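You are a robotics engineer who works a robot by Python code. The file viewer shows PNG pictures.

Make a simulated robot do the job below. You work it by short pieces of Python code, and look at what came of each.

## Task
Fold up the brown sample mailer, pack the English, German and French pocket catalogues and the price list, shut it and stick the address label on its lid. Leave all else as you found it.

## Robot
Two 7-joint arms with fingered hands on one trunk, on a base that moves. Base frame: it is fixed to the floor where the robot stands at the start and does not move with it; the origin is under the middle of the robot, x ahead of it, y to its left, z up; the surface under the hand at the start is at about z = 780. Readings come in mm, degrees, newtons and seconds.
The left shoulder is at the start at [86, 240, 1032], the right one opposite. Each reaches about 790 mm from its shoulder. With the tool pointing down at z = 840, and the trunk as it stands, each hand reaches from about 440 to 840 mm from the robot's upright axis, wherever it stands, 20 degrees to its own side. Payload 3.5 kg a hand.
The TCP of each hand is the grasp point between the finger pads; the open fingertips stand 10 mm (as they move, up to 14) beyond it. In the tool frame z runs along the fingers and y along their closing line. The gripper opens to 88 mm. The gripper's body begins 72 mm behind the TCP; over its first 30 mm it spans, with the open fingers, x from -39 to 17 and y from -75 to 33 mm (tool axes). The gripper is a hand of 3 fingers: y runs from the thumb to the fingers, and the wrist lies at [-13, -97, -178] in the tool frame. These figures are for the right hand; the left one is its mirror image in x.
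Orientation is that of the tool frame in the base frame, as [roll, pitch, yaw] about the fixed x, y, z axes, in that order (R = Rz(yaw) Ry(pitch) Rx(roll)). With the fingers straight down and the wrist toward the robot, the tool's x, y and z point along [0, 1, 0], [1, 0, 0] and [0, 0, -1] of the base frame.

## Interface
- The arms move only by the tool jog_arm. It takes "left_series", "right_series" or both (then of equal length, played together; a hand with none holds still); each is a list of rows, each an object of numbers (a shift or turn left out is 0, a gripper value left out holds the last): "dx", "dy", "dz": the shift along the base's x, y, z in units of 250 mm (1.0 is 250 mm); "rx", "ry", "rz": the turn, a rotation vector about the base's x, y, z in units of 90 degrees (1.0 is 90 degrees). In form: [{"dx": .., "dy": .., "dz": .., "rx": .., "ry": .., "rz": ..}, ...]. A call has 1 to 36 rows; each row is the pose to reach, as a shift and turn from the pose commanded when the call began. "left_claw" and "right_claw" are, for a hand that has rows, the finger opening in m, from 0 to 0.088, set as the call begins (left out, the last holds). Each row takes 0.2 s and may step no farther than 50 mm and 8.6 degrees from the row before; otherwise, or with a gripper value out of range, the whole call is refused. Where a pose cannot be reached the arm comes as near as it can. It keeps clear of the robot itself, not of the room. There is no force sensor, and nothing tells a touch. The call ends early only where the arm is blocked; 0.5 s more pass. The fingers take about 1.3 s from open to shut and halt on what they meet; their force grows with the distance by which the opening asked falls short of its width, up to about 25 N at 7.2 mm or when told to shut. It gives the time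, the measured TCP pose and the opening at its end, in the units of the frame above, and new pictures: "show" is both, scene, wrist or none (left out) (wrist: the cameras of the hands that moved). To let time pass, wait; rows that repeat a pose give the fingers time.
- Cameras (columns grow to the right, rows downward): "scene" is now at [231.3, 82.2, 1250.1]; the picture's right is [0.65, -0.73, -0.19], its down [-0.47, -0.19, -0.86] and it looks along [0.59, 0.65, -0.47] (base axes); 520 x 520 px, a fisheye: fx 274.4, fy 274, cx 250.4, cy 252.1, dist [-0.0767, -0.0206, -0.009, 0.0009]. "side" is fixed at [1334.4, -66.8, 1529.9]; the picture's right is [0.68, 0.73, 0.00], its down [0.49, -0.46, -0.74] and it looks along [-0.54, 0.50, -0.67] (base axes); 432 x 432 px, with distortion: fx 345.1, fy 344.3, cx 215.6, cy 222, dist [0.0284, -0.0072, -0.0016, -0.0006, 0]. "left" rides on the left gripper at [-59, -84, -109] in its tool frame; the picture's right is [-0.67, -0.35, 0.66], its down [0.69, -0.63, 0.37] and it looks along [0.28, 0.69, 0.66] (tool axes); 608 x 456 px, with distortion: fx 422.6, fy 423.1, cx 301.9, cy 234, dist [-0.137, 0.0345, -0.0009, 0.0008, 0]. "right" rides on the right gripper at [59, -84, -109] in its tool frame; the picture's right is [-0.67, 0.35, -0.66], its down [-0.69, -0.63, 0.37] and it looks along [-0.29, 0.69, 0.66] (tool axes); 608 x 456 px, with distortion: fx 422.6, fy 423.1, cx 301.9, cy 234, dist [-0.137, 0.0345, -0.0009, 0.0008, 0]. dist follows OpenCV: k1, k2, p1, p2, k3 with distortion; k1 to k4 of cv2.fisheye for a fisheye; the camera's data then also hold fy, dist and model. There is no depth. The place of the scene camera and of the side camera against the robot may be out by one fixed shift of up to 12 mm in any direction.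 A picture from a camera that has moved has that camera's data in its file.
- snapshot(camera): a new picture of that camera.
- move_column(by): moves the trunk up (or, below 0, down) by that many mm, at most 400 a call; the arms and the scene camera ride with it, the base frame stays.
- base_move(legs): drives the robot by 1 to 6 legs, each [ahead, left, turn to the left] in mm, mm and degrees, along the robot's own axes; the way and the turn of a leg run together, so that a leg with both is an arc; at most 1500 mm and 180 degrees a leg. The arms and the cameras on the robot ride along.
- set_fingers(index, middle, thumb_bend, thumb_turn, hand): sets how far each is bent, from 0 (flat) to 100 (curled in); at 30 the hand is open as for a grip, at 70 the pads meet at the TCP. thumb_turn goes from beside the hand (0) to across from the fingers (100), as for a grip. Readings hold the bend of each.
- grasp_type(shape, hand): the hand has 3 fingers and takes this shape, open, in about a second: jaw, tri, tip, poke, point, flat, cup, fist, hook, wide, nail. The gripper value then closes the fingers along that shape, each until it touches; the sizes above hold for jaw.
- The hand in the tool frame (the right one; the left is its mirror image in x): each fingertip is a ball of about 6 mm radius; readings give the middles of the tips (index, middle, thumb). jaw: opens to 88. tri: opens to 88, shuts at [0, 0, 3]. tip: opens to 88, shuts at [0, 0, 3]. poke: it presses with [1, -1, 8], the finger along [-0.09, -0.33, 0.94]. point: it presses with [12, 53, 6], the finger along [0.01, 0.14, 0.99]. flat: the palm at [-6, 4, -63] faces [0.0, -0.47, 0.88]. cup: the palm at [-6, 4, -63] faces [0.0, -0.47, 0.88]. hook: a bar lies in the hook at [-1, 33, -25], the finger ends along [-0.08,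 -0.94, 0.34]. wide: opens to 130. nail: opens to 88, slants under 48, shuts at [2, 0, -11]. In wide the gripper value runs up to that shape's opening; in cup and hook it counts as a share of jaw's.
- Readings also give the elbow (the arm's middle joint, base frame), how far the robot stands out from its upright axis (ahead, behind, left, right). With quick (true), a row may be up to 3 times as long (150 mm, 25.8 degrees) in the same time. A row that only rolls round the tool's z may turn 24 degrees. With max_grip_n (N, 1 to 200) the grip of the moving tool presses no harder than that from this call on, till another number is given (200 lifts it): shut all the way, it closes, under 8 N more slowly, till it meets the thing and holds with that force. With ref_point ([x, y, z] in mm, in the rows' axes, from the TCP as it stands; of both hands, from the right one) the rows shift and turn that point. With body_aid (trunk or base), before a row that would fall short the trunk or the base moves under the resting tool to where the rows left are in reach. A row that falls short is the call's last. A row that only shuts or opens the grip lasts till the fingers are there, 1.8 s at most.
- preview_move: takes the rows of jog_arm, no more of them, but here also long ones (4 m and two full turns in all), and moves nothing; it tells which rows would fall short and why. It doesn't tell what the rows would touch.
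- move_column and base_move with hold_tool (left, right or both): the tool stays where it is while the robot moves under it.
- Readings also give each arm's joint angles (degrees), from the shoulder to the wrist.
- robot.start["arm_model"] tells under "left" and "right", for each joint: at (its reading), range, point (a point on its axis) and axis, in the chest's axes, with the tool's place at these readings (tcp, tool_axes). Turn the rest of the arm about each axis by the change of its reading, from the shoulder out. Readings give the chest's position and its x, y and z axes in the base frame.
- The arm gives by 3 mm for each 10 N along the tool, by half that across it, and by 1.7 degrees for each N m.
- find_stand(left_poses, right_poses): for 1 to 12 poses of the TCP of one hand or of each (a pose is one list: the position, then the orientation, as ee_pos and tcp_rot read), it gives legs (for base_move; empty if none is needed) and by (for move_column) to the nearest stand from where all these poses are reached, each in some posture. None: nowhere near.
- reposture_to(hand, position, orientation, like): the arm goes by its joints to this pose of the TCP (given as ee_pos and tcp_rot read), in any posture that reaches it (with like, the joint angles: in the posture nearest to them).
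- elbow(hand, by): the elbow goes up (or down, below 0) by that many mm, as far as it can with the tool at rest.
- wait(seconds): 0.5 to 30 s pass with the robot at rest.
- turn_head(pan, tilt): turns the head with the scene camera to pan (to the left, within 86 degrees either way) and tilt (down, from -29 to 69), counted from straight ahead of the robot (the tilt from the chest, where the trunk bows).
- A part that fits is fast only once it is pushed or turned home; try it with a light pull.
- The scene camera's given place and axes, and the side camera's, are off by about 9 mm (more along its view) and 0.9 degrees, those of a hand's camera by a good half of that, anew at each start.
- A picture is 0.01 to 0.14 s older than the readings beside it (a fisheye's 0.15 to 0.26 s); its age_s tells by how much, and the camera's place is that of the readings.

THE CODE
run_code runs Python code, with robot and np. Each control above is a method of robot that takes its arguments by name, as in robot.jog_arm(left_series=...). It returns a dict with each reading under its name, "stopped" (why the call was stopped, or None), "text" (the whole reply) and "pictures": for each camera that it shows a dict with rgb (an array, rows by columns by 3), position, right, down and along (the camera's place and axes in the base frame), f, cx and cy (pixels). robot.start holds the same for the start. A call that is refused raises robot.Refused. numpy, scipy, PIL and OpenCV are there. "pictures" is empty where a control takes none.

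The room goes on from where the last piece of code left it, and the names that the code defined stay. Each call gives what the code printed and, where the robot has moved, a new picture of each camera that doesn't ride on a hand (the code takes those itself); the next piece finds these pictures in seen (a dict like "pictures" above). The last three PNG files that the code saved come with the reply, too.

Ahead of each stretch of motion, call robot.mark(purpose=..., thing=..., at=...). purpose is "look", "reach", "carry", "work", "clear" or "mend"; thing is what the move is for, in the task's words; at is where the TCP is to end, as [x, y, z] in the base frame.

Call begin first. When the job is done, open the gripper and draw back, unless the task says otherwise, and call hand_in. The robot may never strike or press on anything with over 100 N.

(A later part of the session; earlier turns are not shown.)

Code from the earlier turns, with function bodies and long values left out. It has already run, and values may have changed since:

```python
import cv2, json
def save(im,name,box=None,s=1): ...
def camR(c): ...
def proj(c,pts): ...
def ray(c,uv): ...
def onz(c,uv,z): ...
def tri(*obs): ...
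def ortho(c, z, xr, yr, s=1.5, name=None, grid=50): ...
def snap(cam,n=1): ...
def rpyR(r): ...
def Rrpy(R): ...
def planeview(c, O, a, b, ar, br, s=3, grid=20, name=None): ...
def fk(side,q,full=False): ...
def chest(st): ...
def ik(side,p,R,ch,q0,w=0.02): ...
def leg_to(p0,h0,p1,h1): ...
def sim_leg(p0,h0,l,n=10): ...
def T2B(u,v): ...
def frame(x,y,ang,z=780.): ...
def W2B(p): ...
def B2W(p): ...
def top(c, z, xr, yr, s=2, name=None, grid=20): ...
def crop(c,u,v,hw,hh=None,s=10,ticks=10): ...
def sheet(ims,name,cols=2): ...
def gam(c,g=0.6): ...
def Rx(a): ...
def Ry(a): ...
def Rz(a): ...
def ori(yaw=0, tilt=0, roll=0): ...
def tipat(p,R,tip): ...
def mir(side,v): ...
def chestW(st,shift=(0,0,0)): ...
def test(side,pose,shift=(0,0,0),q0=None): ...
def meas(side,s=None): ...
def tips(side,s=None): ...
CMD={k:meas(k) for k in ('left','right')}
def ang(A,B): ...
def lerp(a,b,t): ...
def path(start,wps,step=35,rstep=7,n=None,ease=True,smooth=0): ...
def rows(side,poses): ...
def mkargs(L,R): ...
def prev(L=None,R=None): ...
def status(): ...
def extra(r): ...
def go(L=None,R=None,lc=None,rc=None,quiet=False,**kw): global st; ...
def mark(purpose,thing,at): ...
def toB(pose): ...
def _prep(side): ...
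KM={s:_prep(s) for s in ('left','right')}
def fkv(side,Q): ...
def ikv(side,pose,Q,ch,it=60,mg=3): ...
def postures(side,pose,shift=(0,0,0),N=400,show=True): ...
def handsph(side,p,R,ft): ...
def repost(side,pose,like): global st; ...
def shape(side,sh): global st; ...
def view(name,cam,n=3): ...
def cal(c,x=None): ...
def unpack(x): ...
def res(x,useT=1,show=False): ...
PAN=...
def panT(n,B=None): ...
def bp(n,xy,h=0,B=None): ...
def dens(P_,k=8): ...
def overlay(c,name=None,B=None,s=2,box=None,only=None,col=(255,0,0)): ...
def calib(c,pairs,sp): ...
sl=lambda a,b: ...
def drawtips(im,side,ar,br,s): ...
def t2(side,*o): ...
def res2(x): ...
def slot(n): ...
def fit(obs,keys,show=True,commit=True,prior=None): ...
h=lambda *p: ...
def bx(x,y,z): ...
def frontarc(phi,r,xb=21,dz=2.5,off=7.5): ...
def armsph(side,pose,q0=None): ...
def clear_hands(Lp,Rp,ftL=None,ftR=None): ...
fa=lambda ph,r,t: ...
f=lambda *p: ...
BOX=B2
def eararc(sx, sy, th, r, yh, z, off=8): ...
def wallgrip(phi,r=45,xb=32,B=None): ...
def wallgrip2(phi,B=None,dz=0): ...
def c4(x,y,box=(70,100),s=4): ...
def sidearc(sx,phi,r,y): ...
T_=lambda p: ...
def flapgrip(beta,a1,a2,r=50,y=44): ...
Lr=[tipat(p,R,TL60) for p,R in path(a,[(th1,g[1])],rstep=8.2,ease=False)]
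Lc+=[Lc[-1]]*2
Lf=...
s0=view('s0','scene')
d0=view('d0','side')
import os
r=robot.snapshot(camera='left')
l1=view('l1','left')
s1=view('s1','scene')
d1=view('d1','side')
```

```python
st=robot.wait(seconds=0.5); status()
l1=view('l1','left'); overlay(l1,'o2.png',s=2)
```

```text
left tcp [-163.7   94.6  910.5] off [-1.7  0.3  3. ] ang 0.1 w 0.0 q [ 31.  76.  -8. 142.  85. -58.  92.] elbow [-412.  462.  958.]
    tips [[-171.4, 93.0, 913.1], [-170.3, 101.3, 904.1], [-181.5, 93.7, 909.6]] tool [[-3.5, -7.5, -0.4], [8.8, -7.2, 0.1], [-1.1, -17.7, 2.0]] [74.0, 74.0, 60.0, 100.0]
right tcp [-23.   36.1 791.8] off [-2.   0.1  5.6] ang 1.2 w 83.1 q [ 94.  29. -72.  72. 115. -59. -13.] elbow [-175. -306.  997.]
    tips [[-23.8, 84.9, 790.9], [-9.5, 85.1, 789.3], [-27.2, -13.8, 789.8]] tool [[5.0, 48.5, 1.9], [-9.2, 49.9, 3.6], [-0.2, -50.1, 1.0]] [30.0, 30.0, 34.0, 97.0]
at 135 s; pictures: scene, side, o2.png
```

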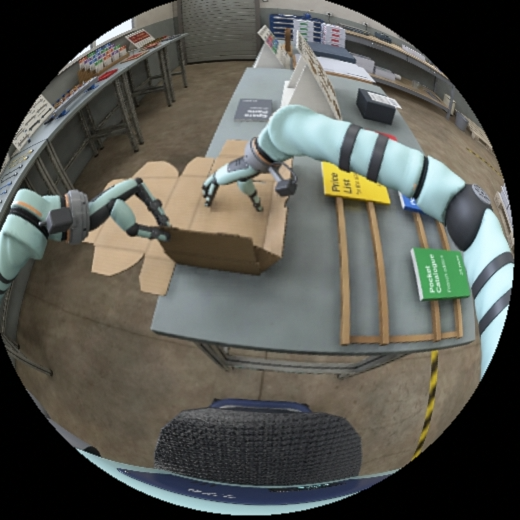

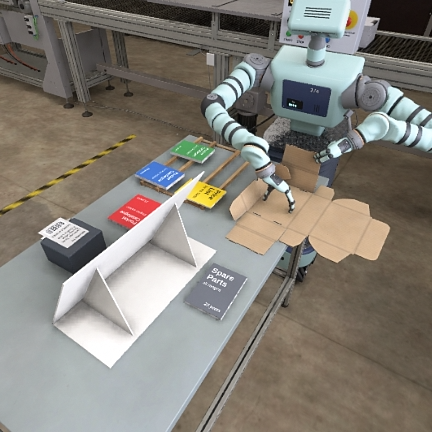

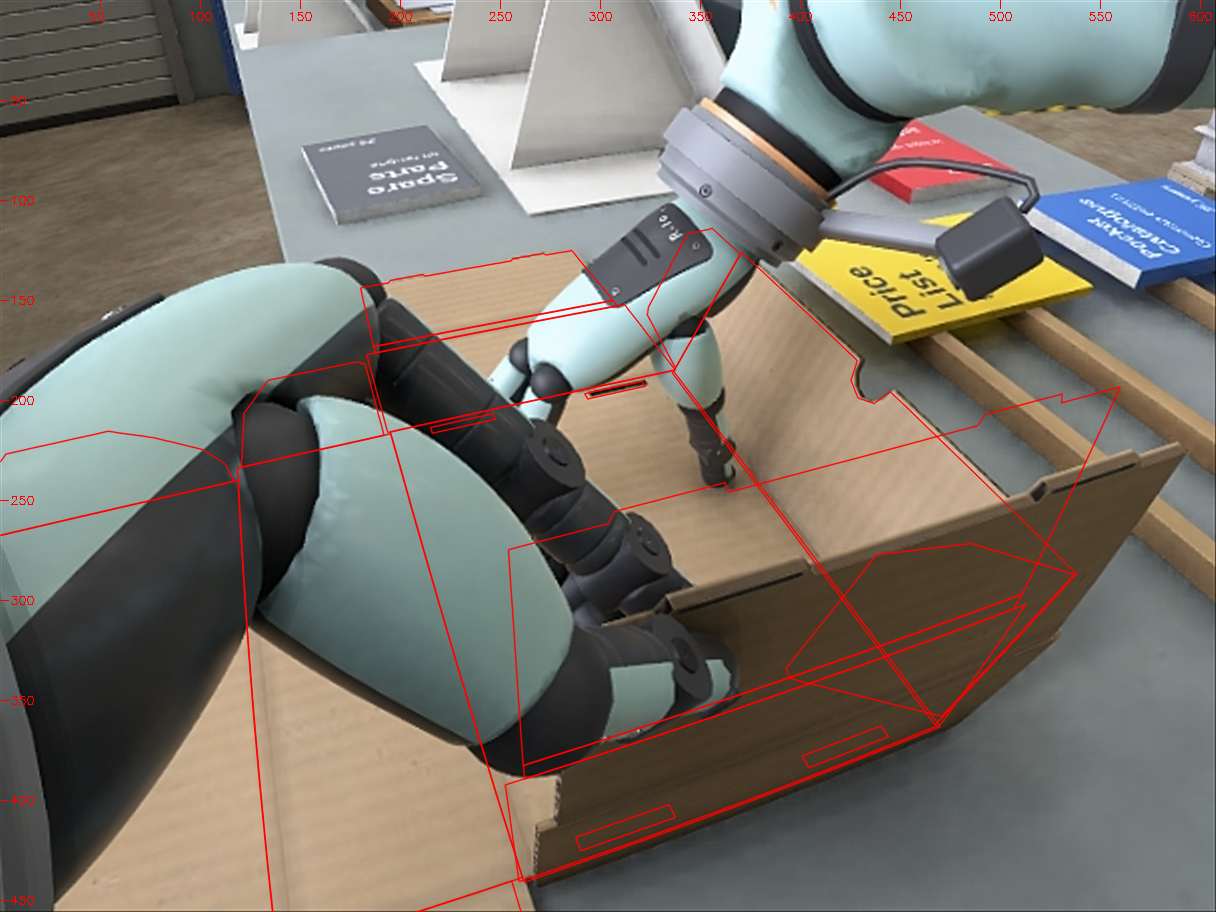

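```python
off=np.array([0,-12.5,0.])
p0=CMD['left'][0]+CMD['left'][1]@off
d0=p0-Lc[-1][0]
Lf2=[]
for i,(p,R) in enumerate(Lf):
    w=1-(i+1)/len(Lf)
    Lf2.append((p+d0*w-R@off,R))
print([np.round(p[0]).tolist() for p in Lf2]); print(Lf2[-1][1].round(2))
print(clear_hands(Lf2,[CMD['right']]))
prev(L=Lf2)
```

```text
[[-161.0, 94.0, 906.0], [-163.0, 94.0, 903.0], [-164.0, 94.0, 899.0], [-163.0, 94.0, 894.0], [-163.0, 94.0, 888.0], [-163.0, 94.0, 881.0], [-162.0, 94.0, 874.0], [-162.0, 94.0, 867.0], [-161.0, 94.0, 859.0], [-161.0, 94.0, 852.0], [-160.0, 94.0, 849.0]]
[[-0.5  0.6 -0.6]
 [ 0.8 -0.1 -0.7]
 [-0.5 -0.8 -0.5]]
[128. 125. 121. 116. 111. 106. 103.  98.  93.  89.  86.]
every row is in reach
left fingertips at the last pose, as now bent (base frame): [[837.0, 867.0, 859.0], [844.0, 876.0, 852.0], [835.0, 877.0, 864.0]]
at 135 s; pictures: scene, side
```

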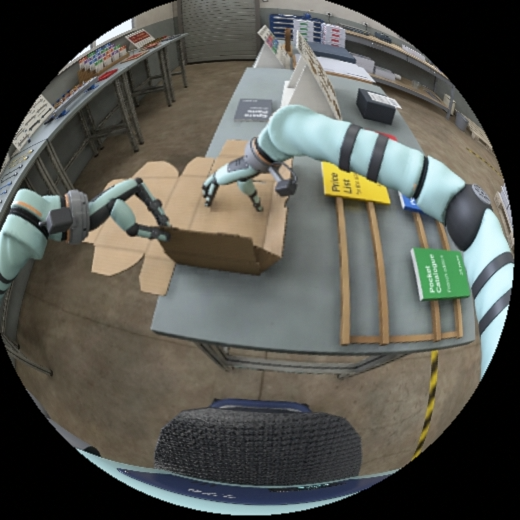

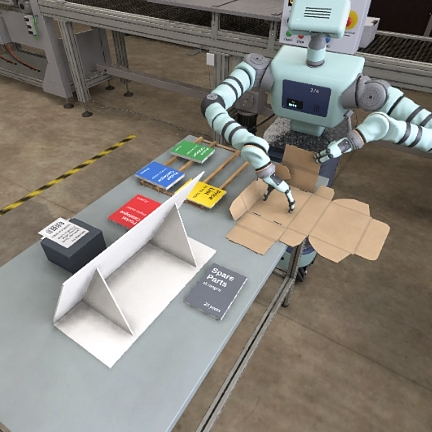

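```python
mark('work','inner side wall of the mailer',Lf2[-1][0])
go(L=Lf2)
BOX.update(outN=35,spN=55,inN=50)
l1=view('l1','left'); s1=view('s1','scene'); d1=view('d1','side')
overlay(l1,'o2.png',s=2)
sheet([overlay(s1,s=4,box=(70,100,370,380)),overlay(d1,s=6,box=(210,110,400,270))],'o3.png')
```

```text
>> left joints allow a turn about the tool's z of: [100.0, -60.0]
left tcp [-160.1   93.3  852.3] off [ 0.  -0.8  3.4] ang 0.3 w 0.0 q [ 60.  71. -40. 115. 132. -87. 102.] elbow [-324.  428.  978.]
    tips [[-163.0, 91.3, 859.8], [-169.0, 100.2, 853.8], [-172.1, 92.0, 865.5]] tool [[-3.5, -7.5, -0.4], [8.8, -7.2, 0.1], [-1.1, -17.7, 2.0]] [74.0, 75.0, 60.0, 100.0]
right tcp [-23.   36.4 791.2] off [-2.   0.4  5. ] ang 1.0 w 82.3 q [ 94.  29. -73.  72. 115. -60. -12.] elbow [-175. -306.  997.]
    tips [[-23.7, 85.2, 790.1], [-9.8, 85.6, 789.5], [-27.1, -13.5, 789.3]] tool [[5.0, 48.5, 1.9], [-8.8, 50.1, 2.6], [-0.2, -50.1, 1.0]] [30.0, 30.0, 34.0, 97.0]
at 137 s; pictures: scene, side, o2.png
```

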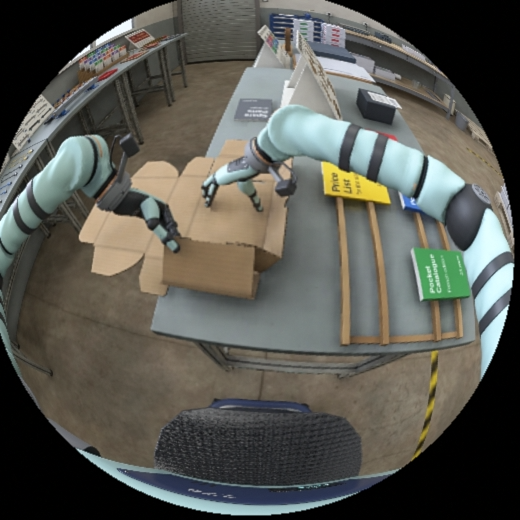

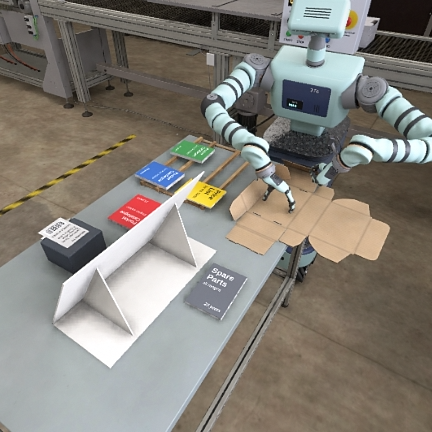

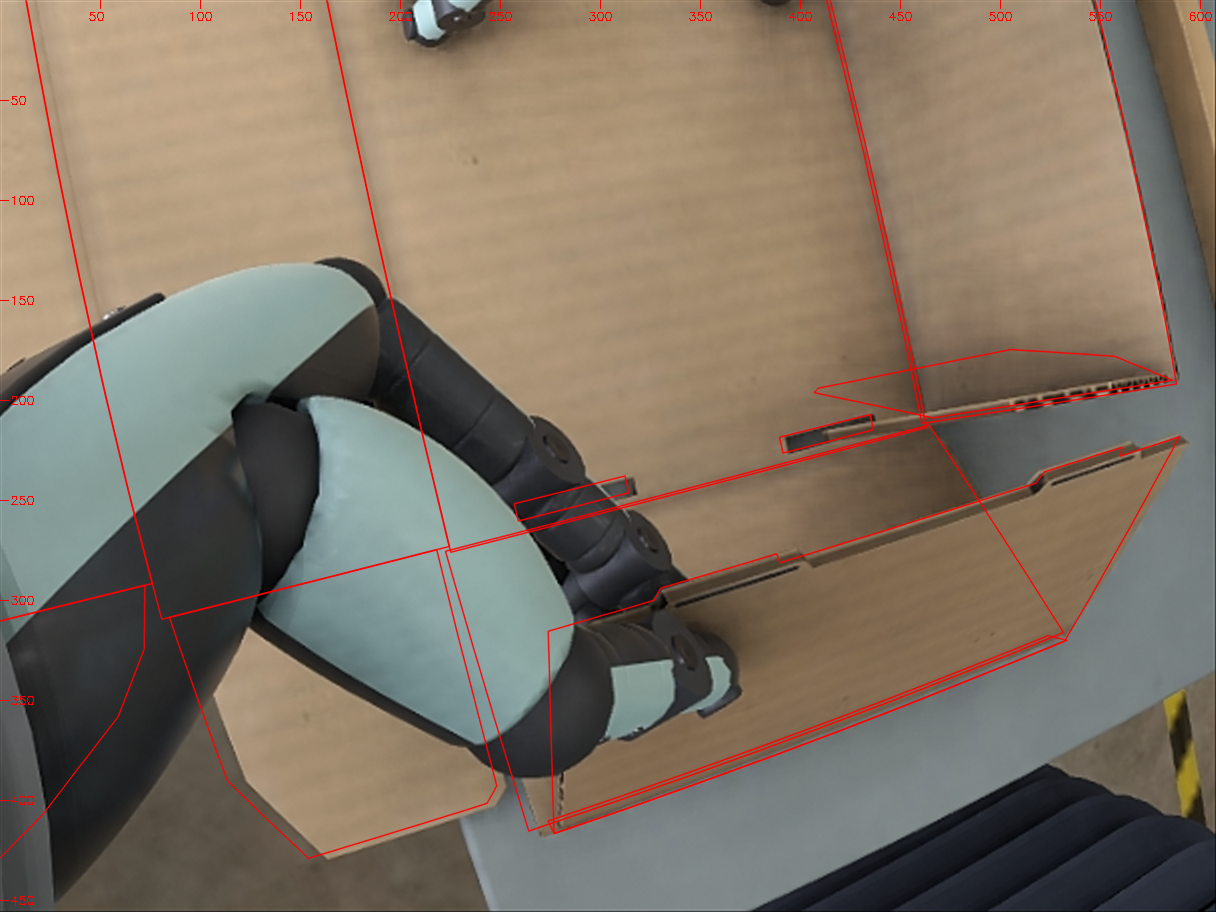

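```python
def ftjaw(side,w):
    # fingertips for a jaw opening w (mm)
    k=w/88; 
    f=np.array([[5,6+43*k,3-k],[-9,6+44*k,3],[0,-7-43*k,3-2*k*k]],float)
    if side=='left': f[:,0]*=-1
    return f
def pandist(P_,n,B=None):
    T=panT(n,B); q=(np.atleast_2d(P_)-T[:3,3])@T[:3,:3]; poly=np.array(PAN[n][3],np.float32)
    d2=np.array([max(0,-cv2.pointPolygonTest(poly,(float(a),float(b)),True)) for a,b,_ in q])
    return np.hypot(d2,np.maximum(np.abs(q[:,2]+1)-1,0))
def tabledist(P_):
    P_=np.atleast_2d(P_); ey=141-(P_[:,0]+277)*14/537; ex=-277+(P_[:,1]-141)*18/631
    return np.linalg.norm(np.maximum(np.c_[P_[:,1]-ey,ex-P_[:,0],P_[:,2]-780.3],0),axis=1)
SN=['wrist','flange','b1','b2','b3','b4','cam','camarm','thenar']+['i_mc','i1','i_pip','i3','i4','i_tip']+['m_mc','m1','m_pip','m3','m4','m_tip']+['t1','t2','t3','t_tip']
def clr(side,pose,ft,B=None,lim=8,skip=()):
    c,r=handsph(side,pose[0],pose[1],ft); o=[]
    for n in list(PAN)+['table']:
        if n in skip: continue
        d=(tabledist(c) if n=='table' else pandist(c,n,B))-r; i=d.argmin()
        if d[i]<lim: o.append(f'{n}:{SN[i]}:{d[i]:.0f}')
    return o
Brest=dict(BOX); Brest.update(outN=44,spN=24,inN=24,efN=94)
ft=ftjaw('left',40); print(ft)
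for yaw,yy in ((-40,110),(-25,110),(-15,108),(-25,116)):
    print(yaw,yy)
    R=ori(yaw-4.4,32)
    for phi in (0,10,20,40,60,90,120,152):
        B=dict(Brest); B['ebN']=phi
        pose=tipat(sidearc(-1,phi,54,yy),R,ft[2])
        q,err,_=ikv('left',pose,[st['left_joint angles']],chestW(st),it=60)
        print('  ',phi,pose[0].round(),clr('left',pose,ft,B),clear_hands([pose],[CMD['right']],ftL=ft),q[0].round(),err.round(1))
```

```text
[[ -5.   25.5   2.5]
 [  9.   26.    3. ]
 [ -0.  -26.5   2.6]]
-40 110
   0 [-187.  149.  777.] ['ebN:t3:-5', 'outN:i4:-1', 'table:m_tip:2'] [139.] [ -2.  71. -10. 136.  58. -18.   7.] [0.]
   10 [-188.  149.  787.] ['ebN:t3:-3', 'outN:i4:-0'] [140.] [ -3.  71.  -8. 138.  60. -19.   7.] [0.]
   20 [-187.  149.  797.] ['ebN:t3:-0', 'outN:i_tip:-0'] [139.] [ -3.  71.  -6. 139.  62. -21.   7.] [0.]
   40 [-180.  148.  815.] ['ebN:t3:3'] [132.] [ -1.  71.  -3. 139.  66. -25.   9.] [0.]
   60 [-167.  147.  830.] ['ebN:t3:6'] [121.] [  3.  72.  -2. 139.  69. -27.  11.] [0.]
   90 [-141.  145.  852.] ['ebN:t_tip:1'] [102.] [ 11.  71.  -3. 136.  75. -34.  12.] [0.]
   120 [-113.  143.  848.] ['ebN:t_tip:1'] [78.] [ 18.  67.  -7. 131.  78. -37.   9.] [0.]
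   152 [-89. 141. 830.] ['ebN:t_tip:1'] [55.] [ 22.  64. -12. 125.  78. -36.   5.] [0.]
-25 110
   0 [-184.  153.  777.] ['back:m_tip:7', 'ebN:t3:-4', 'outN:i4:8', 'table:i_tip:3'] [139.] [ -7.  40.  -0. 141.  52. -44.  10.] [5.8]
   10 [-185.  153.  787.] ['ebN:t3:-2'] [139.] [ -6.  44.  -0. 141.  53. -42.  13.] [11.1]
   20 [-184.  153.  797.] ['ebN:t3:0'] [138.] [ -5.  48.  -0. 141.  52. -40.  16.] [15.4]
   40 [-177.  153.  815.] ['ebN:t3:4'] [132.] [ -2.  55.  -0. 141.  52. -38.  23.] [19.9]
   60 [-164.  152.  830.] ['ebN:t_tip:7'] [121.] [  2.  58.  -0. 141.  53. -42.  28.] [18.3]
   90 [-137.  150.  852.] ['ebN:t_tip:1'] [103.] [ 11.  57.  -0. 141.  56. -52.  34.] [8.6]
   120 [-110.  147.  848.] ['ebN:t_tip:1'] [79.] [ 19.  70. -13. 138.  41. -44.  53.] [0.]
   152 [-86. 146. 830.] ['ebN:t_tip:1'] [55.] [ 23.  66. -17. 133.  40. -42.  49.] [0.]
-15 108
   0 [-182.  155.  777.] ['back:m_tip:6', 'ebN:t3:-4', 'table:i_tip:4'] [139.] [ -7.  28.  -0. 141.  43. -48.  11.] [19.6]
   10 [-183.  155.  787.] ['ebN:t3:-2'] [139.] [ -7.  32.  -0. 141.  44. -46.  15.] [25.7]
   20 [-183.  155.  797.] ['ebN:t3:1'] [139.] [ -6.  36.  -0. 141.  44. -45.  18.] [30.7]
   40 [-176.  154.  815.] ['ebN:t3:5'] [132.] [ -2.  43.  -0. 141.  44. -46.  26.] [36.4]
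   60 [-163.  153.  830.] ['ebN:t_tip:7'] [121.] [  3.  47.  -0. 141.  46. -51.  33.] [35.3]
   90 [-136.  151.  852.] ['ebN:t_tip:1'] [102.] [ 13.  46.  -0. 141.  50. -63.  39.] [25.5]
   120 [-108.  149.  848.] ['ebN:t_tip:1'] [79.] [ 17.  35.   0. 141.  48. -74.  37.] [3.6]
   152 [-85. 147. 830.] ['ebN:t_tip:1', 'inN:cam:7'] [56.] [ 27.  68. -25. 137.  26. -55.  74.] [0.]
-25 116
   0 [-183.  159.  777.] ['back:m_tip:7', 'ebN:t3:-4', 'table:i_tip:4'] [141.] [ -7.  44.  -0. 141.  51. -42.  13.] [3.9]
   10 [-184.  159.  787.] ['ebN:t3:-2'] [141.] [ -7.  48.  -0. 141.  51. -39.  15.] [9.2]
   20 [-184.  159.  797.] ['ebN:t3:0'] [141.] [ -6.  52.  -0. 141.  50. -37.  19.] [13.4]
   40 [-177.  159.  815.] ['ebN:t3:4'] [135.] [ -3.  59.  -0. 141.  50. -35.  26.] [17.8]
   60 [-164.  158.  830.] ['ebN:t_tip:7'] [124.] [  1.  61.  -0. 141.  51. -39.  31.] [16.1]
   90 [-137.  156.  852.] ['ebN:t_tip:1'] [106.] [  9.  60.  -0. 141.  54. -49.  36.] [6.6]
   120 [-109.  153.  848.] ['ebN:t_tip:1'] [82.] [ 18.  71. -11. 138.  42. -42.  52.] [0.]
   152 [-86. 152. 830.] ['ebN:t_tip:1'] [59.] [ 22.  67. -16. 132.  41. -41.  47.] [0.]
at 137 s; pictures: none, as the robot has not moved
```

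```python
def simq(side,P,q0=None,shift=(0,0,0)):
    q=np.array(st[side+'_joint angles'] if q0 is None else q0,float); o=[]
    ch=chestW(st,shift)
    for pose in P:
        Q,err,Ps=ikv(side,pose,[q],ch,it=20); q=Q[0]; o.append((q.copy(),err[0],Ps[0,3]))
    return o
def report(side,P,ft,Bs=None,every=1,other=None,ftO=None,lim=6,q0=None,skip=()):
    qs=simq(side,P,q0); ot='right' if side=='left' else 'left'
    for i,pose in enumerate(P):
        if i%every and i!=len(P)-1: continue
        B=Bs[i] if isinstance(Bs,list) else Bs
        f=ft[i] if isinstance(ft,list) else ft
        O=(other[min(i,len(other)-1)] if other else CMD[ot])
        ch_=clear_hands([pose],[O],f,ftO)[0] if side=='left' else clear_hands([O],[pose],ftO,f)[0]
        print(i,pose[0].round(),clr(side,pose,f,B,lim,skip),'hands',ch_,qs[i][0].round(),'err %.0f'%qs[i][1])
    return qs[-1][0]
ft=ftjaw('left',44); Rs=ori(-44.4,32); c0=CMD['left']
mid=lambda t:lerp(c0,(c0[0],Rs),t)[1]
Lo=path(c0,[(c0[0]+[-16,10,18],mid(0.03),10),(c0[0]+[-18,58,34],mid(0.25),22),
    (tipat(bx(-186,134,22),Rs,ft[2])[0],Rs,30),(tipat(bx(-188,121,-18),Rs,ft[2])[0],Rs,16),(tipat(bx(-168,117,-19),Rs,ft[2])[0],Rs,10)],rstep=7.5,smooth=0.7)
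print(len(Lo)); report('left',Lo,ft,Brest); prev(L=Lo)
```

```text
22
0 [-163.   96.  852.] [] hands 81.0 [ 59.  72. -39. 115. 132. -86. 101.] err 0
1 [-169.  100.  859.] [] hands 89.0 [ 58.  74. -38. 117. 133. -86. 100.] err 0
2 [-174.  105.  865.] ['inN:t_tip:1'] hands 97.0 [ 57.  76. -36. 118. 133. -86. 100.] err 0
3 [-177.  117.  871.] ['inN:t_tip:-4'] hands 105.0 [ 55.  78. -33. 121. 131. -84.  95.] err 0
4 [-177.  133.  876.] [] hands 115.0 [ 51.  82. -28. 123. 129. -82.  88.] err 0
5 [-178.  147.  881.] [] hands 126.0 [ 46.  85. -23. 125. 127. -78.  81.] err 0
6 [-180.  154.  879.] [] hands 132.0 [ 40.  87. -18. 127. 123. -73.  75.] err 0
7 [-183.  156.  873.] [] hands 134.0 [ 34.  88. -13. 131. 117. -68.  69.] err 0
8 [-186.  158.  867.] [] hands 137.0 [ 27.  88.  -8. 133. 110. -63.  64.] err 0
9 [-188.  160.  861.] [] hands 141.0 [ 19.  87.  -3. 136. 104. -58.  59.] err 0
10 [-191.  162.  855.] [] hands 145.0 [ 12.  85.   2. 138.  97. -55.  53.] err 0
11 [-194.  164.  849.] [] hands 148.0 [  6.  81.   6. 140.  92. -52.  47.] err 0
12 [-196.  166.  843.] [] hands 151.0 [ -2.  88.   7. 141.  83. -36.  40.] err 0
13 [-199.  168.  837.] [] hands 155.0 [-17. 102.  11. 141.  48. -12.  58.] err 1
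14 [-202.  170.  832.] [] hands 158.0 [-20. 100.  10. 141.  20.  -8.  73.] err 2
15 [-204.  172.  826.] [] hands 162.0 [-19.  94.   7. 141.   8.  -6.  72.] err 1
16 [-207.  171.  816.] [] hands 164.0 [-17.  89.   3. 141.   3.  -4.  67.] err 0
17 [-208.  167.  802.] [] hands 163.0 [-13.  87.  -4. 140.   2.  -5.  66.] err 0
18 [-208.  162.  788.] [] hands 162.0 [ -9.  84.  -9. 139.   0.  -6.  64.] err 0
19 [-204.  159.  782.] ['ebN:m_tip:5'] hands 156.0 [ -5.  83. -13. 138.   0.  -7.  64.] err 0
20 [-194.  156.  781.] ['ebN:t3:-0', 'outN:i4:5'] hands 147.0 [ -1.  84. -17. 137.   1.  -8.  64.] err 0
21 [-190.  155.  781.] ['ebN:t3:-5', 'outN:i4:4'] hands 142.0 [  1.  84. -19. 137.   2.  -8.  64.] err 0
every row is in reach
left fingertips at the last pose, as now bent (base frame): [[889.0, 920.0, 779.0], [900.0, 913.0, 779.0], [895.0, 925.0, 771.0]]
at 137 s; pictures: scene, side
```

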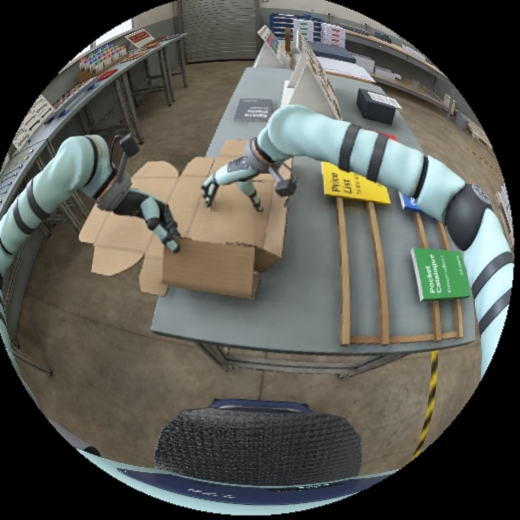

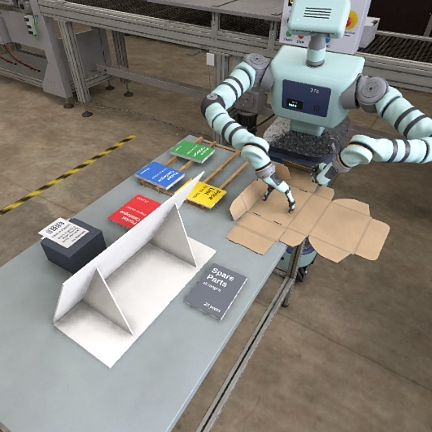

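```python
Rs=ori(-45,32); Ra=ori(-56,30)
mid=lambda t:lerp(c0,(c0[0],Ra),t)[1]
Lo=path(c0,[(c0[0]+[-16,10,18],mid(0.03),10),(c0[0]+[-18,58,32],mid(0.25),22),
    (tipat(bx(-180,146,18),Ra,ft[2])[0],Ra,30),(tipat(bx(-184,134,-18),Ra,ft[2])[0],Ra,16),(tipat(bx(-167,119,-19),Rs,ft[2])[0],Rs,10)],rstep=7.8,smooth=0.7)
print(len(Lo)); q=report('left',Lo,ft,Brest)
phis=[6,16,28,42,56,70,84,98,112,126,138,147,152]
La=[tipat(sidearc(-1,p,np.interp(p,[0,40],[57,52]),np.interp(p,[0,30,80],[119,118,106])),Rs,ft[2]) for p in phis]
Bs=[dict(Brest,ebN=p) for p in phis]
q=report('left',La,ft,Bs,q0=q)
def tuckgrip(back,lid=0,tuck=0,x=-75,y=303,yaw=0,B=None):
    B=dict(B or BOX); B.update(back=back,lid=lid,tuck=tuck)
    T=panT('tuck',B)[:3,:3]@Rz(yaw); n=T[:,2]; z=T[:,0]
    return (bp('tuck',(x,y),-1,B),np.c_[np.cross(n,z),n,z])
for yaw in (0,-25,-45):
  for b in (0,30,60,90):
    g=tuckgrip(b,yaw=yaw); print(yaw,b,g[0].round()); postures('left',g,N=200)
```

```text
22
0 [-163.   96.  852.] [] hands 81.0 [ 59.  72. -39. 115. 132. -86. 100.] err 0
1 [-169.  100.  859.] [] hands 89.0 [ 58.  74. -38. 116. 133. -86. 100.] err 0
2 [-174.  105.  865.] ['inN:t_tip:1'] hands 97.0 [ 57.  76. -36. 118. 133. -86.  99.] err 0
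3 [-177.  117.  871.] ['inN:t_tip:-4'] hands 104.0 [ 54.  78. -33. 120. 132. -84.  93.] err 0
4 [-177.  133.  875.] [] hands 114.0 [ 50.  81. -28. 122. 131. -82.  86.] err 0
5 [-178.  147.  879.] [] hands 124.0 [ 45.  83. -22. 123. 129. -79.  77.] err 0
6 [-180.  154.  876.] [] hands 129.0 [ 39.  85. -17. 125. 126. -75.  69.] err 0
7 [-182.  157.  870.] [] hands 132.0 [ 33.  85. -13. 127. 121. -71.  62.] err 0
8 [-185.  160.  864.] [] hands 135.0 [ 27.  84.  -7. 130. 117. -67.  55.] err 0
9 [-187.  163.  858.] [] hands 139.0 [ 20.  82.  -2. 131. 113. -64.  48.] err 0
10 [-189.  165.  852.] [] hands 143.0 [ 15.  79.   2. 133. 109. -62.  40.] err 0
11 [-192.  168.  846.] [] hands 145.0 [ 10.  74.   6. 134. 107. -60.  31.] err 0
12 [-194.  171.  839.] [] hands 149.0 [  6.  70.   9. 135. 105. -59.  21.] err 0
13 [-196.  174.  833.] [] hands 153.0 [  2.  65.  11. 135. 105. -59.  10.] err 0
14 [-199.  177.  827.] [] hands 157.0 [ -0.  60.  13. 135. 107. -59.  -3.] err 0
15 [-201.  179.  821.] [] hands 162.0 [ -2.  55.  15. 134. 110. -59. -15.] err 0
16 [-203.  179.  811.] [] hands 164.0 [ -4.  51.  15. 133. 111. -60. -25.] err 0
17 [-205.  175.  797.] [] hands 164.0 [ -4.  49.  13. 133. 110. -60. -27.] err 0
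18 [-206.  170.  785.] [] hands 163.0 [ -4.  47.  11. 132. 108. -59. -28.] err 0
19 [-201.  165.  781.] ['ebN:m_tip:4'] hands 156.0 [ -5.  44.   9. 133. 101. -56. -25.] err 0
20 [-193.  159.  781.] ['ebN:t3:-1'] hands 146.0 [ -4.  42.   8. 135.  92. -54. -19.] err 0
21 [-189.  157.  781.] ['ebN:t3:-5', 'outN:i4:6'] hands 142.0 [ -4.  40.   7. 136.  87. -53. -16.] err 0
0 [-188.  156.  784.] ['ebN:t3:-3', 'outN:i4:6'] hands 141.0 [ -4.  40.   8. 136.  87. -54. -15.] err 0
1 [-187.  156.  794.] ['ebN:t3:-1', 'outN:i_tip:5'] hands 140.0 [ -3.  41.   8. 137.  87. -54. -12.] err 0
2 [-183.  155.  805.] ['ebN:t3:1'] hands 136.0 [ -2.  43.   9. 138.  87. -55.  -9.] err 0
3 [-176.  152.  817.] ['ebN:t3:3'] hands 128.0 [  1.  44.   9. 138.  86. -56.  -5.] err 0
4 [-168.  148.  827.] ['ebN:t3:5'] hands 120.0 [  4.  45.   8. 138.  85. -58.  -2.] err 0
5 [-157.  144.  838.] ['ebN:t_tip:4'] hands 110.0 [  8.  46.   8. 138.  85. -59.   2.] err 0
6 [-145.  140.  848.] ['ebN:t_tip:2'] hands 101.0 [ 11.  47.   7. 137.  85. -60.   5.] err 0
7 [-133.  139.  851.] ['ebN:t_tip:1'] hands 91.0 [ 14.  47.   6. 135.  85. -60.   6.] err 0
8 [-120.  138.  850.] ['ebN:t_tip:1'] hands 80.0 [ 17.  47.   4. 132.  85. -60.   5.] err 0
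9 [-108.  137.  845.] ['ebN:t_tip:1'] hands 69.0 [ 18.  46.   3. 130.  84. -60.   4.] err 0
10 [-99. 137. 839.] ['ebN:t_tip:1'] hands 59.0 [ 20.  46.   2. 128.  84. -60.   2.] err 0
11 [-93. 136. 833.] ['ebN:t_tip:1'] hands 53.0 [ 20.  45.   1. 126.  84. -59.   1.] err 0
12 [-90. 136. 830.] ['ebN:t_tip:1'] hands 50.0 [ 20.  44.   1. 125.  84. -59.   0.] err 0
0 0 [-99. 349. 781.]
    [  2.  41.  -6.  90.  21.  66. -18.] elbow [-539.  376.  799.]
    [  61.  -11.  114.   91.  134. -128.  -59.] elbow [-307.  114.  799.]
    [ 21.  69. -54.  91.  47. 103. -50.] elbow [-452.  451.  898.]
    [  17.   68.  -48.   91.  -73.  -99. -167.] elbow [-462.  449.  890.]
0 30 [-101.  318.  897.]
    [  59.  -13.   96.  114. -140.  129.   27.] elbow [-311.  107.  797.]
    [  -3.   42.   13.  112. -161.  -38. -164.] elbow [-561.  388.  814.]
    [  -6.   65.   -3.  112. -115.  -53.  167.] elbow [-541.  455.  904.]
    [  4.  87. -28. 112.  51.  79. -63.] elbow [-485.  482.  992.]
0 60 [-108.  234.  982.]
    [  7.  36.  24. 133. -85.  35.  62.] elbow [-517.  366.  788.]
    [  55.  -15.   72.  135.  123. -131.  -63.] elbow [-322.   97.  793.]
    [ -4.  63.  15. 132.  14.  11. -17.] elbow [-537.  454.  900.]
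    [  -5.   65.   15.  132. -150.  -12.  160.] elbow [-536.  458.  908.]
    [-11.  81.  11. 132.  64.  28. -69.] elbow [-524.  481.  986.]
    [ -10.   80.   11.  132. -103.  -27.  126.] elbow [-524.  480.  983.]
0 90 [-117.  118. 1013.]
   none 9.77153406829103
-25 0 [-99. 349. 781.]
    [  9.  41.   1.  74. -13.  80.  18.] elbow [-502.  380.  799.]
    [   9.   41.    2.   74. -149.  -80. -115.] elbow [-503.  377.  796.]
    [ 26.  70. -56.  75.  27. 106. -21.] elbow [-433.  450.  904.]
    [  23.   69.  -51.   75.  -90. -103. -133.] elbow [-441.  449.  897.]
-25 30 [-101.  318.  897.]
    [  56.    1.   87.  105. -161.  155.   27.] elbow [-301.  178.  794.]
    [  58.    1.   89.  105.  155. -161.  -16.] elbow [-294.  175.  800.]
    [ -3.  64.   9. 102.  -4.  54.  16.] elbow [-531.  455.  899.]
    [  -2.   61.   10.  102. -160.  -53. -132.] elbow [-533.  449.  889.]
    [  -4.   80.   -4.  102. -127.  -62. -154.] elbow [-511.  479.  969.]
-25 60 [-108.  234.  982.]
    [  20.   38.   33.  127. -101.   72.   80.] elbow [-450.  374.  799.]
    [  57.    1.   64.  129.  145. -160.  -13.] elbow [-289.  173.  804.]
    [  1.  69.  25. 126. -58.  32.  70.] elbow [-512.  467.  926.]
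    [  4.  63.  25. 127. 131. -39. -84.] elbow [-505.  455.  898.]
    [-10.  82.  25. 126. -17.  23.  39.] elbow [-519.  483.  999.]
    [  -6.   78.   24.  126.  161.  -25. -116.] elbow [-518.  480.  976.]
-25 90 [-117.  118. 1013.]
-45 0 [-99. 349. 781.]
    [ 21.  41.   5.  54. -41. 107.  29.] elbow [-439.  374.  802.]
    [  22.   37.   14.   55. -160. -108.  -78.] elbow [-437.  360.  791.]
    [ 39.  67. -69.  55.   8. 126. -10.] elbow [-386.  433.  900.]
    [  41.   67.  -75.   56.  -77. -129. -100.] elbow [-379.  432.  905.]
-45 30 [-101.  318.  897.]
    [  50.   12.   73.   92. -159.  161.   33.] elbow [-314.  241.  792.]
    [ 18.  39.  32.  91. 160. -91. -66.] elbow [-456.  377.  800.]
    [  8.  63.  10.  90. -32.  74.  41.] elbow [-489.  452.  892.]
    [   7.   70.    4.   90. -161.  -73. -106.] elbow [-488.  464.  921.]
    [ 11.  88. -19.  91.   4.  78.  11.] elbow [-466.  481. 1001.]
    [  11.   87.  -18.   91. -133.  -77. -124.] elbow [-467.  481.  999.]
-45 60 [-108.  234.  982.]
    [  47.   22.   46.  118. -144.  138.   63.] elbow [-316.  284.  806.]
    [  44.   26.   43.  118.  137. -128.  -19.] elbow [-333.  305.  804.]
    [ 18.  64.  24. 117. -77.  67.  84.] elbow [-453.  454.  905.]
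    [ 18.  65.  24. 117. 140. -66. -60.] elbow [-453.  455.  906.]
    [  2.  87.  21. 116. -39.  46.  65.] elbow [-483.  483. 1014.]
    [  4.  84.  20. 116. 161. -47. -87.] elbow [-481.  482. 1001.]
-45 90 [-117.  118. 1013.]
    [  59.   38.   11.  133. -152.  130.   86.] elbow [-269.  327.  883.]
    [  57.   47.    7.  132.  118. -116.   -6.] elbow [-285.  365.  904.]
    [  57.   74.   -7.  132. -112.   78.  115.] elbow [-340.  441.  999.]
    [ 58.  77.  -9. 133. 112. -74. -22.] elbow [-347.  447. 1013.]
at 137 s; pictures: none, as the robot has not moved
```

```python
print(KM['left']['rg'].T); print(KM['right']['rg'].T)
q_scoop=q.copy()
def lidgrip(pn,xy,back,yaw,flip=False,B=None,slant=0,**kw):
    B=dict(B or BOX); B.update(back=back,**kw)
    T=panT(pn,B)[:3,:3]@Rz(yaw); n=T[:,2]*(-1 if flip else 1); z=T[:,0]
    return (bp(pn,xy,-1,B),np.c_[np.cross(n,z),n,z]@Rx(slant))
rg=KM['left']['rg']
for pn,xy,yaws in (('dN',(-140,228),(20,0,-20,-40,-60,-75)),('tuck',(-75,305),(0,-20,-40,-60,-90)),('tuck',(0,322),(-60,-90,-120))):
  for flip in (False,True):
    for yaw in yaws:
        P=[lidgrip(pn,xy,b,yaw,flip) for b in np.arange(0,91,7.5)]
        Q,E=postures('left',P[0],N=120,show=False)
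        m=(Q[:,1]<95)&(E[:,1]>200)&(E[:,2]>780); Q=Q[m]
        res={}
        if len(Q):
            Q0=Q.copy(); worst=np.zeros(len(Q)); tv=np.zeros(len(Q)); mg=np.full(len(Q),99.); sg=np.full(len(Q),99.)
            for pose in P:
                Qn,err,Ps=ikv('left',pose,Q,chestW(st),it=12); tv+=np.abs(Qn-Q).max(1); Q=Qn; worst=np.maximum(worst,err)
                mg=np.minimum(mg,np.minimum(Q-rg[:,0],rg[:,1]-Q).min(1)); sg=np.minimum(sg,np.abs(Q[:,5]))
            for s_ in (1,-1):
                m=(np.sign(Q0[:,5])==s_)&(worst<1)
                if m.any():
                    c=np.abs(Q0-q_scoop).max(1)+tv*0.5-np.minimum(mg,15)*3; i=np.where(m)[0][c[m].argmin()]
                    print(pn,xy,'flip' if flip else '    ',yaw,Q0[i].round(),'->',Q[i].round(),'margin %.0f j6min %.0f'%(mg[i],sg[i]))
```

```text
[[ -66.  -23. -147.    2. -164. -164. -172.]
 [ 170.  147.  147.  144.  164.  164.  172.]]
[[ -66.  -23. -147.    2. -164. -164. -172.]
 [ 170.  147.  147.  144.  164.  164.  172.]]
dN (-140, 228)      -60 [ 11.  42.  -1.  72. -40. 109.  29.] -> [ -8. 121.  32. 137. -64.  30. 115.] margin 7 j6min 30
dN (-140, 228)      -60 [  27.   68.  -54.   73. -105. -121. -104.] -> [  11.  143.    3.  138. -161.  -18. -119.] margin 3 j6min 18
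dN (-140, 228)      -75 [ 22.  33.  13.  60. -75. 137.  33.] -> [  53.   67.   -7.  131. -109.  100.  117.] margin 13 j6min 98
dN (-140, 228) flip -75 [   6.   58.   12.  100. -100.   99. -109.] -> [ 119.   59.  -81.  135. -156.  161.  -64.] margin 3 j6min 98
tuck (-75, 305)      -20 [ 7. 47. -8. 77.  3. 78.  6.] -> [-27. 114.  51. 140.  33. -17.  10.] margin 4 j6min 2
tuck (-75, 305)      -40 [ 18.  40.   7.  60. -37. 100.  30.] -> [ -2. 124.  32. 131. -69.  20. 117.] margin 13 j6min 20
tuck (-75, 305)      -40 [  25.   62.  -40.   60. -107. -109. -108.] -> [  16.  144.    5.  132. -132.  -13. -155.] margin 3 j6min 13
tuck (-75, 305)      -60 [ 38.  38.  18.  29. -88. 147.  17.] -> [  66.   61.   -5.  122. -119.  106.  108.] margin 17 j6min 99
tuck (-75, 305) flip -60 [  94.   94. -128.   85.   -3.   60. -145.] -> [ 152.   59. -110.  126. -128.  121.  -42.] margin 13 j6min 48
tuck (-75, 305) flip -90 [  70.   80.  -87.   56.  -51.  103. -157.] -> [ 139.   56.  -99.  105. -134.  149.  -88.] margin 15 j6min 91
tuck (0, 322) flip -60 [  69.   83.  -87.   64.  -26.   70. -129.] -> [ 142.   56. -103.  109. -139.  126.  -57.] margin 25 j6min 57
at 137 s; pictures: none, as the robot has not moved
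```

```python
def lidthumb(back,x,yf,R,ft,off=8.5,B=None,**kw):
    B=dict(B or BOX); B.update(back=back,**kw)
    return tipat(bp('tuck',(x,yf),-1-off,B),R,ft[2])
Be=dict(Brest,ebN=87)
Rt=ori(-48,36)
Lx=path(La[-1],[(tipat(sidearc(-1,122,52,122),Rs,ft[2])[0],Rs,14),(tipat(bx(-88,160,52),Rs,ft[2])[0],Rs,25),
     (tipat(bx(-112,290,22),Rt,ft[2])[0],Rt,40),(tipat(bx(-112,310,-18),Rt,ft[2])[0],Rt,18),(tipat(bx(-87,305,-20),Rt,ft[2])[0],Rt,12)],smooth=0.7)
q=report('left',Lx,ft,Be,q0=q_scoop)
bs=[3,9,16,24,32,40,48,56,63]
Rend=ori(-94.4,0)
Lb=[lidthumb(b,np.interp(b,[0,50],[-86,-76]),np.interp(b,[0,60],[305,314]),lerp((np.zeros(3),Rt),(np.zeros(3),Rend),np.clip(b/88,0,1))[1],ft,off=np.interp(b,[0,30],[17,9])) for b in bs]
q=report('left',Lb,ft,[dict(Be,back=b) for b in bs],q0=q)
g=(bp('tuck',(-72,316),-1,dict(Be,back=91)),Rend)
q=report('left',path(Lb[-1],[g],step=25),ftjaw('left',2),dict(Be,back=91),q0=q)
```

```text
0 [-95. 140. 833.] ['ebN:t1:6'] hands 57.0 [ 20.  45.   2. 126.  85. -59.   0.] err 0
1 [-103.  148.  841.] ['ebN:t2:5'] hands 70.0 [ 18.  47.   4. 128.  87. -59.   1.] err 0
2 [-109.  161.  847.] [] hands 84.0 [ 16.  49.   6. 128.  90. -59.  -1.] err 0
3 [-108.  184.  850.] [] hands 101.0 [ 14.  51.  10. 126.  96. -59.  -6.] err 0
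4 [-110.  216.  846.] [] hands 127.0 [ 11.  52.  14. 122. 105. -59. -15.] err 0
5 [-114.  254.  838.] [] hands 160.0 [  8.  51.  19. 116. 116. -62. -26.] err 0
6 [-119.  292.  830.] [] hands 196.0 [  6.  51.  23. 109. 126. -68. -34.] err 0
7 [-122.  321.  819.] [] hands 222.0 [  6.  50.  25. 103. 132. -73. -40.] err 0
8 [-122.  332.  804.] [] hands 231.0 [  6.  49.  25. 100. 134. -75. -43.] err 0
9 [-120.  340.  790.] [] hands 237.0 [  7.  48.  24.  97. 134. -76. -45.] err 0
10 [-113.  341.  783.] [] hands 235.0 [  8.  48.  23.  95. 134. -77. -46.] err 0
11 [-102.  338.  782.] ['tuck:t3:-0'] hands 229.0 [ 10.  48.  22.  93. 133. -76. -46.] err 0
12 [-96. 336. 781.] ['tuck:t3:-4'] hands 226.0 [ 11.  48.  21.  93. 133. -76. -46.] err 0
0 [-95. 336. 796.] ['tuck:t3:-8'] hands 226.0 [ 12.  50.  21.  93. 134. -77. -44.] err 0
1 [-94. 334. 821.] ['tuck:t3:-9'] hands 225.0 [ 14.  55.  20.  94. 136. -79. -41.] err 0
2 [-94. 329. 850.] ['tuck:t3:-9'] hands 222.0 [ 16.  60.  19.  95. 138. -82. -37.] err 0
3 [-95. 317. 883.] ['tuck:t3:-9'] hands 218.0 [ 20.  66.  17.  96. 141. -85. -33.] err 0
4 [-95. 302. 914.] ['tuck:t3:-9'] hands 214.0 [ 25.  71.  13.  97. 145. -88. -29.] err 0
5 [-97. 283. 941.] ['tuck:t3:-9'] hands 210.0 [ 32.  75.   8.  98. 147. -90. -26.] err 0
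6 [-98. 260. 965.] ['tuck:t3:-8'] hands 201.0 [ 41.  78.   2.  99. 150. -93. -22.] err 0
7 [-101.  234.  986.] ['tuck:t3:-6'] hands 192.0 [ 51.  80.  -6. 100. 152. -97. -17.] err 0
8 [-105.  209. 1001.] ['tuck:t3:-5'] hands 185.0 [  60.   79.  -13.  101.  153. -100.  -12.] err 0
0 [-106.  197. 1004.] [] hands 191.0 [  64.   78.  -16.  101.  153. -101.  -10.] err 0
1 [-108.  173. 1010.] [] hands 182.0 [  71.   75.  -21.  102.  154. -104.   -7.] err 0
2 [-111.  149. 1017.] ['tuck:i_pip:2'] hands 166.0 [  78.   72.  -26.  101.  154. -107.   -3.] err 0
3 [-113.  126. 1023.] ['tuck:m4:-6'] hands 148.0 [  84.   68.  -30.  100.  155. -110.    0.] err 0
4 [-114.  114. 1026.] ['tuck:i_tip:0'] hands 139.0 [  87.   67.  -32.  100.  156. -112.    2.] err 0
at 137 s; pictures: none, as the robot has not moved
```

```python
def lidR(b): return ori(np.interp(b,[0,45,85],[-56,-74,-94.4]),np.interp(b,[0,35,90],[44,42,0]))
def lidpose(b,ft,B=None):
    R=lidR(b); n=panT('tuck',dict(B or BOX,back=b))[:3,2]; ca=-R[:,2]@n; sa=np.sqrt(1-ca*ca)
    return lidthumb(b,np.interp(b,[0,35,60],[-82,-82,-74]),np.interp(b,[0,35,60],[327,327,320]),R,ft,off=(6.5+13*ca)/sa+1,B=B)
Rt=lidR(0)
Lx=path(La[-1],[(tipat(sidearc(-1,122,52,122),Rs,ft[2])[0],Rs,14),(tipat(bx(-88,160,52),Rs,ft[2])[0],Rs,25),
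     (tipat(bx(-108,325,18),Rt,ft[2])[0],Rt,42),(tipat(bx(-104,352,-26),Rt,ft[2])[0],Rt,22),(tipat(bx(-82,327,-28),Rt,ft[2])[0],Rt,14)],smooth=0.7)
q=report('left',Lx,ft,Be,q0=q_scoop)
bs=[3,9,16,24,32,40,48,56,63]
Lb=[lidpose(b,ft) for b in bs]
q=report('left',Lb,ft,[dict(Be,back=b) for b in bs],q0=q)
g=(bp('tuck',(-72,318),-1,dict(Be,back=91)),Rend)
q=report('left',path(Lb[-1],[g],step=25),ftjaw('left',2),dict(Be,back=91),q0=q)
prev(L=Lo+La)
```

```text
0 [-95. 140. 833.] ['ebN:t1:6'] hands 57.0 [ 20.  45.   1. 126.  85. -59.   0.] err 0
1 [-103.  147.  841.] ['ebN:t2:5'] hands 70.0 [ 18.  47.   4. 128.  87. -59.   1.] err 0
2 [-108.  160.  847.] [] hands 84.0 [ 16.  49.   6. 128.  90. -59.  -1.] err 0
3 [-108.  182.  850.] [] hands 100.0 [ 14.  51.   9. 126.  96. -59.  -5.] err 0
4 [-109.  215.  847.] [] hands 126.0 [ 11.  51.  14. 121. 107. -59. -17.] err 0
5 [-112.  255.  840.] [] hands 160.0 [  9.  51.  19. 113. 122. -64. -31.] err 0
6 [-115.  294.  833.] [] hands 197.0 [  9.  50.  22. 104. 135. -72. -40.] err 0
7 [-118.  334.  826.] [] hands 235.0 [ 10.  51.  24.  93. 146. -82. -47.] err 0
8 [-118.  361.  814.] [] hands 260.0 [ 12.  51.  24.  84. 153. -90. -51.] err 0
9 [-116.  373.  797.] [] hands 269.0 [ 14.  51.  23.  79. 154. -93. -53.] err 0
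10 [-113.  380.  782.] [] hands 274.0 [ 15.  50.  22.  74. 155. -96. -55.] err 0
11 [-106.  374.  777.] [] hands 267.0 [ 16.  50.  21.  74. 154. -95. -55.] err 0
12 [-98. 363. 776.] ['tuck:m_tip:5'] hands 254.0 [ 17.  49.  20.  75. 152. -93. -55.] err 0
13 [-94. 358. 776.] ['tuck:t2:4'] hands 248.0 [ 18.  48.  20.  75. 151. -92. -55.] err 0
0 [-94. 359. 794.] ['tuck:t3:1'] hands 249.0 [ 18.  50.  20.  76. 152. -93. -53.] err 0
1 [-94. 357. 823.] ['tuck:t3:-0'] hands 250.0 [ 19.  54.  20.  78. 155. -94. -49.] err 0
2 [-96. 352. 857.] ['tuck:t3:-1'] hands 249.0 [ 21.  57.  19.  80. 158. -96. -45.] err 0
3 [-97. 340. 893.] ['tuck:t3:-1'] hands 248.0 [ 23.  61.  19.  82. 161. -97. -41.] err 0
4 [-100.  323.  928.] ['tuck:t3:-0'] hands 247.0 [  27.   61.   21.   85.  161. -100.  -33.] err 0
5 [-100.  300.  956.] ['tuck:t3:-1'] hands 239.0 [  31.   65.   17.   89.  161. -100.  -28.] err 0
6 [-100.  272.  979.] ['tuck:t3:-1'] hands 224.0 [  37.   69.   11.   92.  160. -100.  -23.] err 0
7 [-101.  241.  998.] ['tuck:t3:-1'] hands 209.0 [  46.   72.    3.   94.  160. -102.  -18.] err 0
8 [-103.  213. 1011.] ['tuck:t3:-1'] hands 199.0 [  56.   73.   -5.   96.  160. -103.  -14.] err 0
0 [-104.  203. 1013.] [] hands 201.0 [  58.   73.   -7.   96.  159. -104.  -12.] err 0
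1 [-107.  183. 1016.] [] hands 192.0 [  64.   72.  -12.   98.  158. -106.   -9.] err 0
2 [-109.  163. 1020.] [] hands 181.0 [  71.   71.  -18.   99.  157. -108.   -5.] err 0
3 [-111.  143. 1023.] ['tuck:i_pip:-1'] hands 164.0 [  77.   69.  -23.  100.  156. -110.   -1.] err 0
4 [-113.  124. 1026.] ['tuck:m4:-4'] hands 148.0 [  83.   66.  -28.  100.  156. -113.    2.] err 0
5 [-114.  114. 1028.] ['tuck:i_tip:0'] hands 140.0 [  86.   65.  -30.  100.  156. -114.    4.] err 0
every row is in reach
left fingertips at the last pose, as now bent (base frame): [[900.0, 819.0, 828.0], [911.0, 812.0, 828.0], [906.0, 824.0, 820.0]]
at 137 s; pictures: scene, side
```

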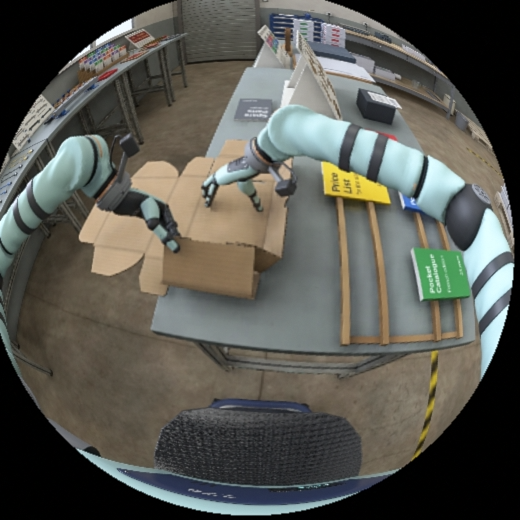

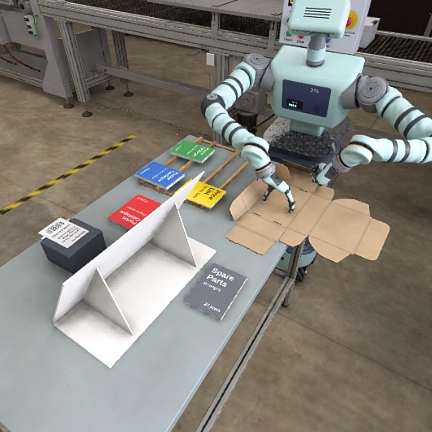

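```python
Rs=ori(-45,38); Ra=ori(-56,34)
mid=lambda t:lerp(c0,(c0[0],Ra),t)[1]
Lo=path(c0,[(c0[0]+[-16,10,18],mid(0.03),10),(c0[0]+[-18,58,32],mid(0.25),22),
    (tipat(bx(-180,146,18),Ra,ft[2])[0],Ra,30),(tipat(bx(-185,132,-20),Ra,ft[2])[0],Ra,16),(tipat(bx(-170,117,-22),Rs,ft[2])[0],Rs,10)],rstep=7.8,smooth=0.7)
print(len(Lo)); q=report('left',Lo,ft,Brest,every=2)
phis=[7,17,29,42,56,70,84,98,112,126,138,147,152]
La=[tipat(sidearc(-1,p,np.interp(p,[0,40],[60,52]),np.interp(p,[0,30,80],[117,117,106]))+[0,0,np.interp(p,[0,30],[-2,0])],Rs,ft[2]) for p in phis]
Bs=[dict(Brest,ebN=p) for p in phis]
q_scoop=report('left',La,ft,Bs,q0=q)
prev(L=Lo+La)
```

```text
22
0 [-163.   96.  852.] [] hands 81.0 [ 59.  72. -39. 115. 132. -86. 100.] err 0
2 [-174.  105.  866.] ['inN:t_tip:1'] hands 97.0 [ 57.  76. -36. 118. 133. -86.  99.] err 0
4 [-177.  133.  875.] [] hands 114.0 [ 50.  81. -27. 122. 130. -81.  85.] err 0
6 [-180.  154.  877.] [] hands 130.0 [ 38.  85. -16. 126. 125. -73.  69.] err 0
8 [-185.  160.  865.] [] hands 137.0 [ 24.  84.  -5. 130. 116. -64.  54.] err 0
10 [-189.  166.  853.] [] hands 144.0 [ 12.  78.   5. 133. 108. -59.  38.] err 0
12 [-194.  171.  841.] [] hands 150.0 [  3.  68.  11. 135. 105. -57.  19.] err 0
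14 [-199.  177.  829.] [] hands 159.0 [ -2.  57.  14. 135. 108. -57.  -6.] err 0
16 [-204.  180.  814.] [] hands 166.0 [ -5.  47.  16. 132. 115. -60. -30.] err 0
18 [-208.  171.  787.] [] hands 166.0 [ -6.  44.  12. 131. 112. -59. -34.] err 0
20 [-197.  159.  780.] ['ebN:t3:3'] hands 151.0 [ -7.  36.  10. 134.  99. -53. -31.] err 0
21 [-193.  156.  780.] ['ebN:t3:0'] hands 147.0 [ -7.  34.   9. 134.  95. -51. -29.] err 0
0 [-192.  156.  786.] ['ebN:t3:1'] hands 146.0 [ -7.  35.  10. 135.  94. -51. -27.] err 0
1 [-190.  156.  797.] ['ebN:t3:2'] hands 144.0 [ -6.  36.  10. 136.  94. -52. -24.] err 0
2 [-185.  156.  809.] ['ebN:t3:3'] hands 139.0 [ -4.  37.  11. 137.  93. -52. -20.] err 0
3 [-178.  152.  819.] ['ebN:t3:5'] hands 131.0 [ -2.  39.  11. 137.  91. -53. -16.] err 0
4 [-170.  149.  829.] [] hands 123.0 [  1.  40.  10. 137.  90. -54. -12.] err 0
5 [-159.  145.  840.] ['ebN:t_tip:4'] hands 114.0 [  4.  41.  10. 137.  88. -55.  -8.] err 0
6 [-147.  142.  850.] ['ebN:t_tip:2'] hands 105.0 [  8.  42.   9. 136.  87. -56.  -5.] err 0
7 [-134.  141.  853.] ['ebN:t_tip:1'] hands 95.0 [ 11.  42.   8. 134.  87. -56.  -4.] err 0
8 [-121.  140.  852.] ['ebN:t_tip:1'] hands 84.0 [ 13.  42.   7. 132.  87. -56.  -4.] err 0
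9 [-110.  139.  847.] ['ebN:t_tip:1'] hands 74.0 [ 15.  42.   6. 129.  87. -56.  -5.] err 0
10 [-100.  138.  841.] ['ebN:t_tip:1'] hands 64.0 [ 16.  41.   5. 127.  87. -56.  -7.] err 0
11 [-95. 138. 836.] ['ebN:t_tip:1'] hands 58.0 [ 17.  40.   4. 126.  87. -55.  -8.] err 0
12 [-92. 137. 832.] ['ebN:t_tip:1'] hands 55.0 [ 17.  40.   3. 125.  87. -55.  -9.] err 0
every row is in reach
left fingertips at the last pose, as now bent (base frame): [[901.0, 821.0, 830.0], [912.0, 813.0, 829.0], [906.0, 825.0, 821.0]]
at 137 s; pictures: scene, side
```

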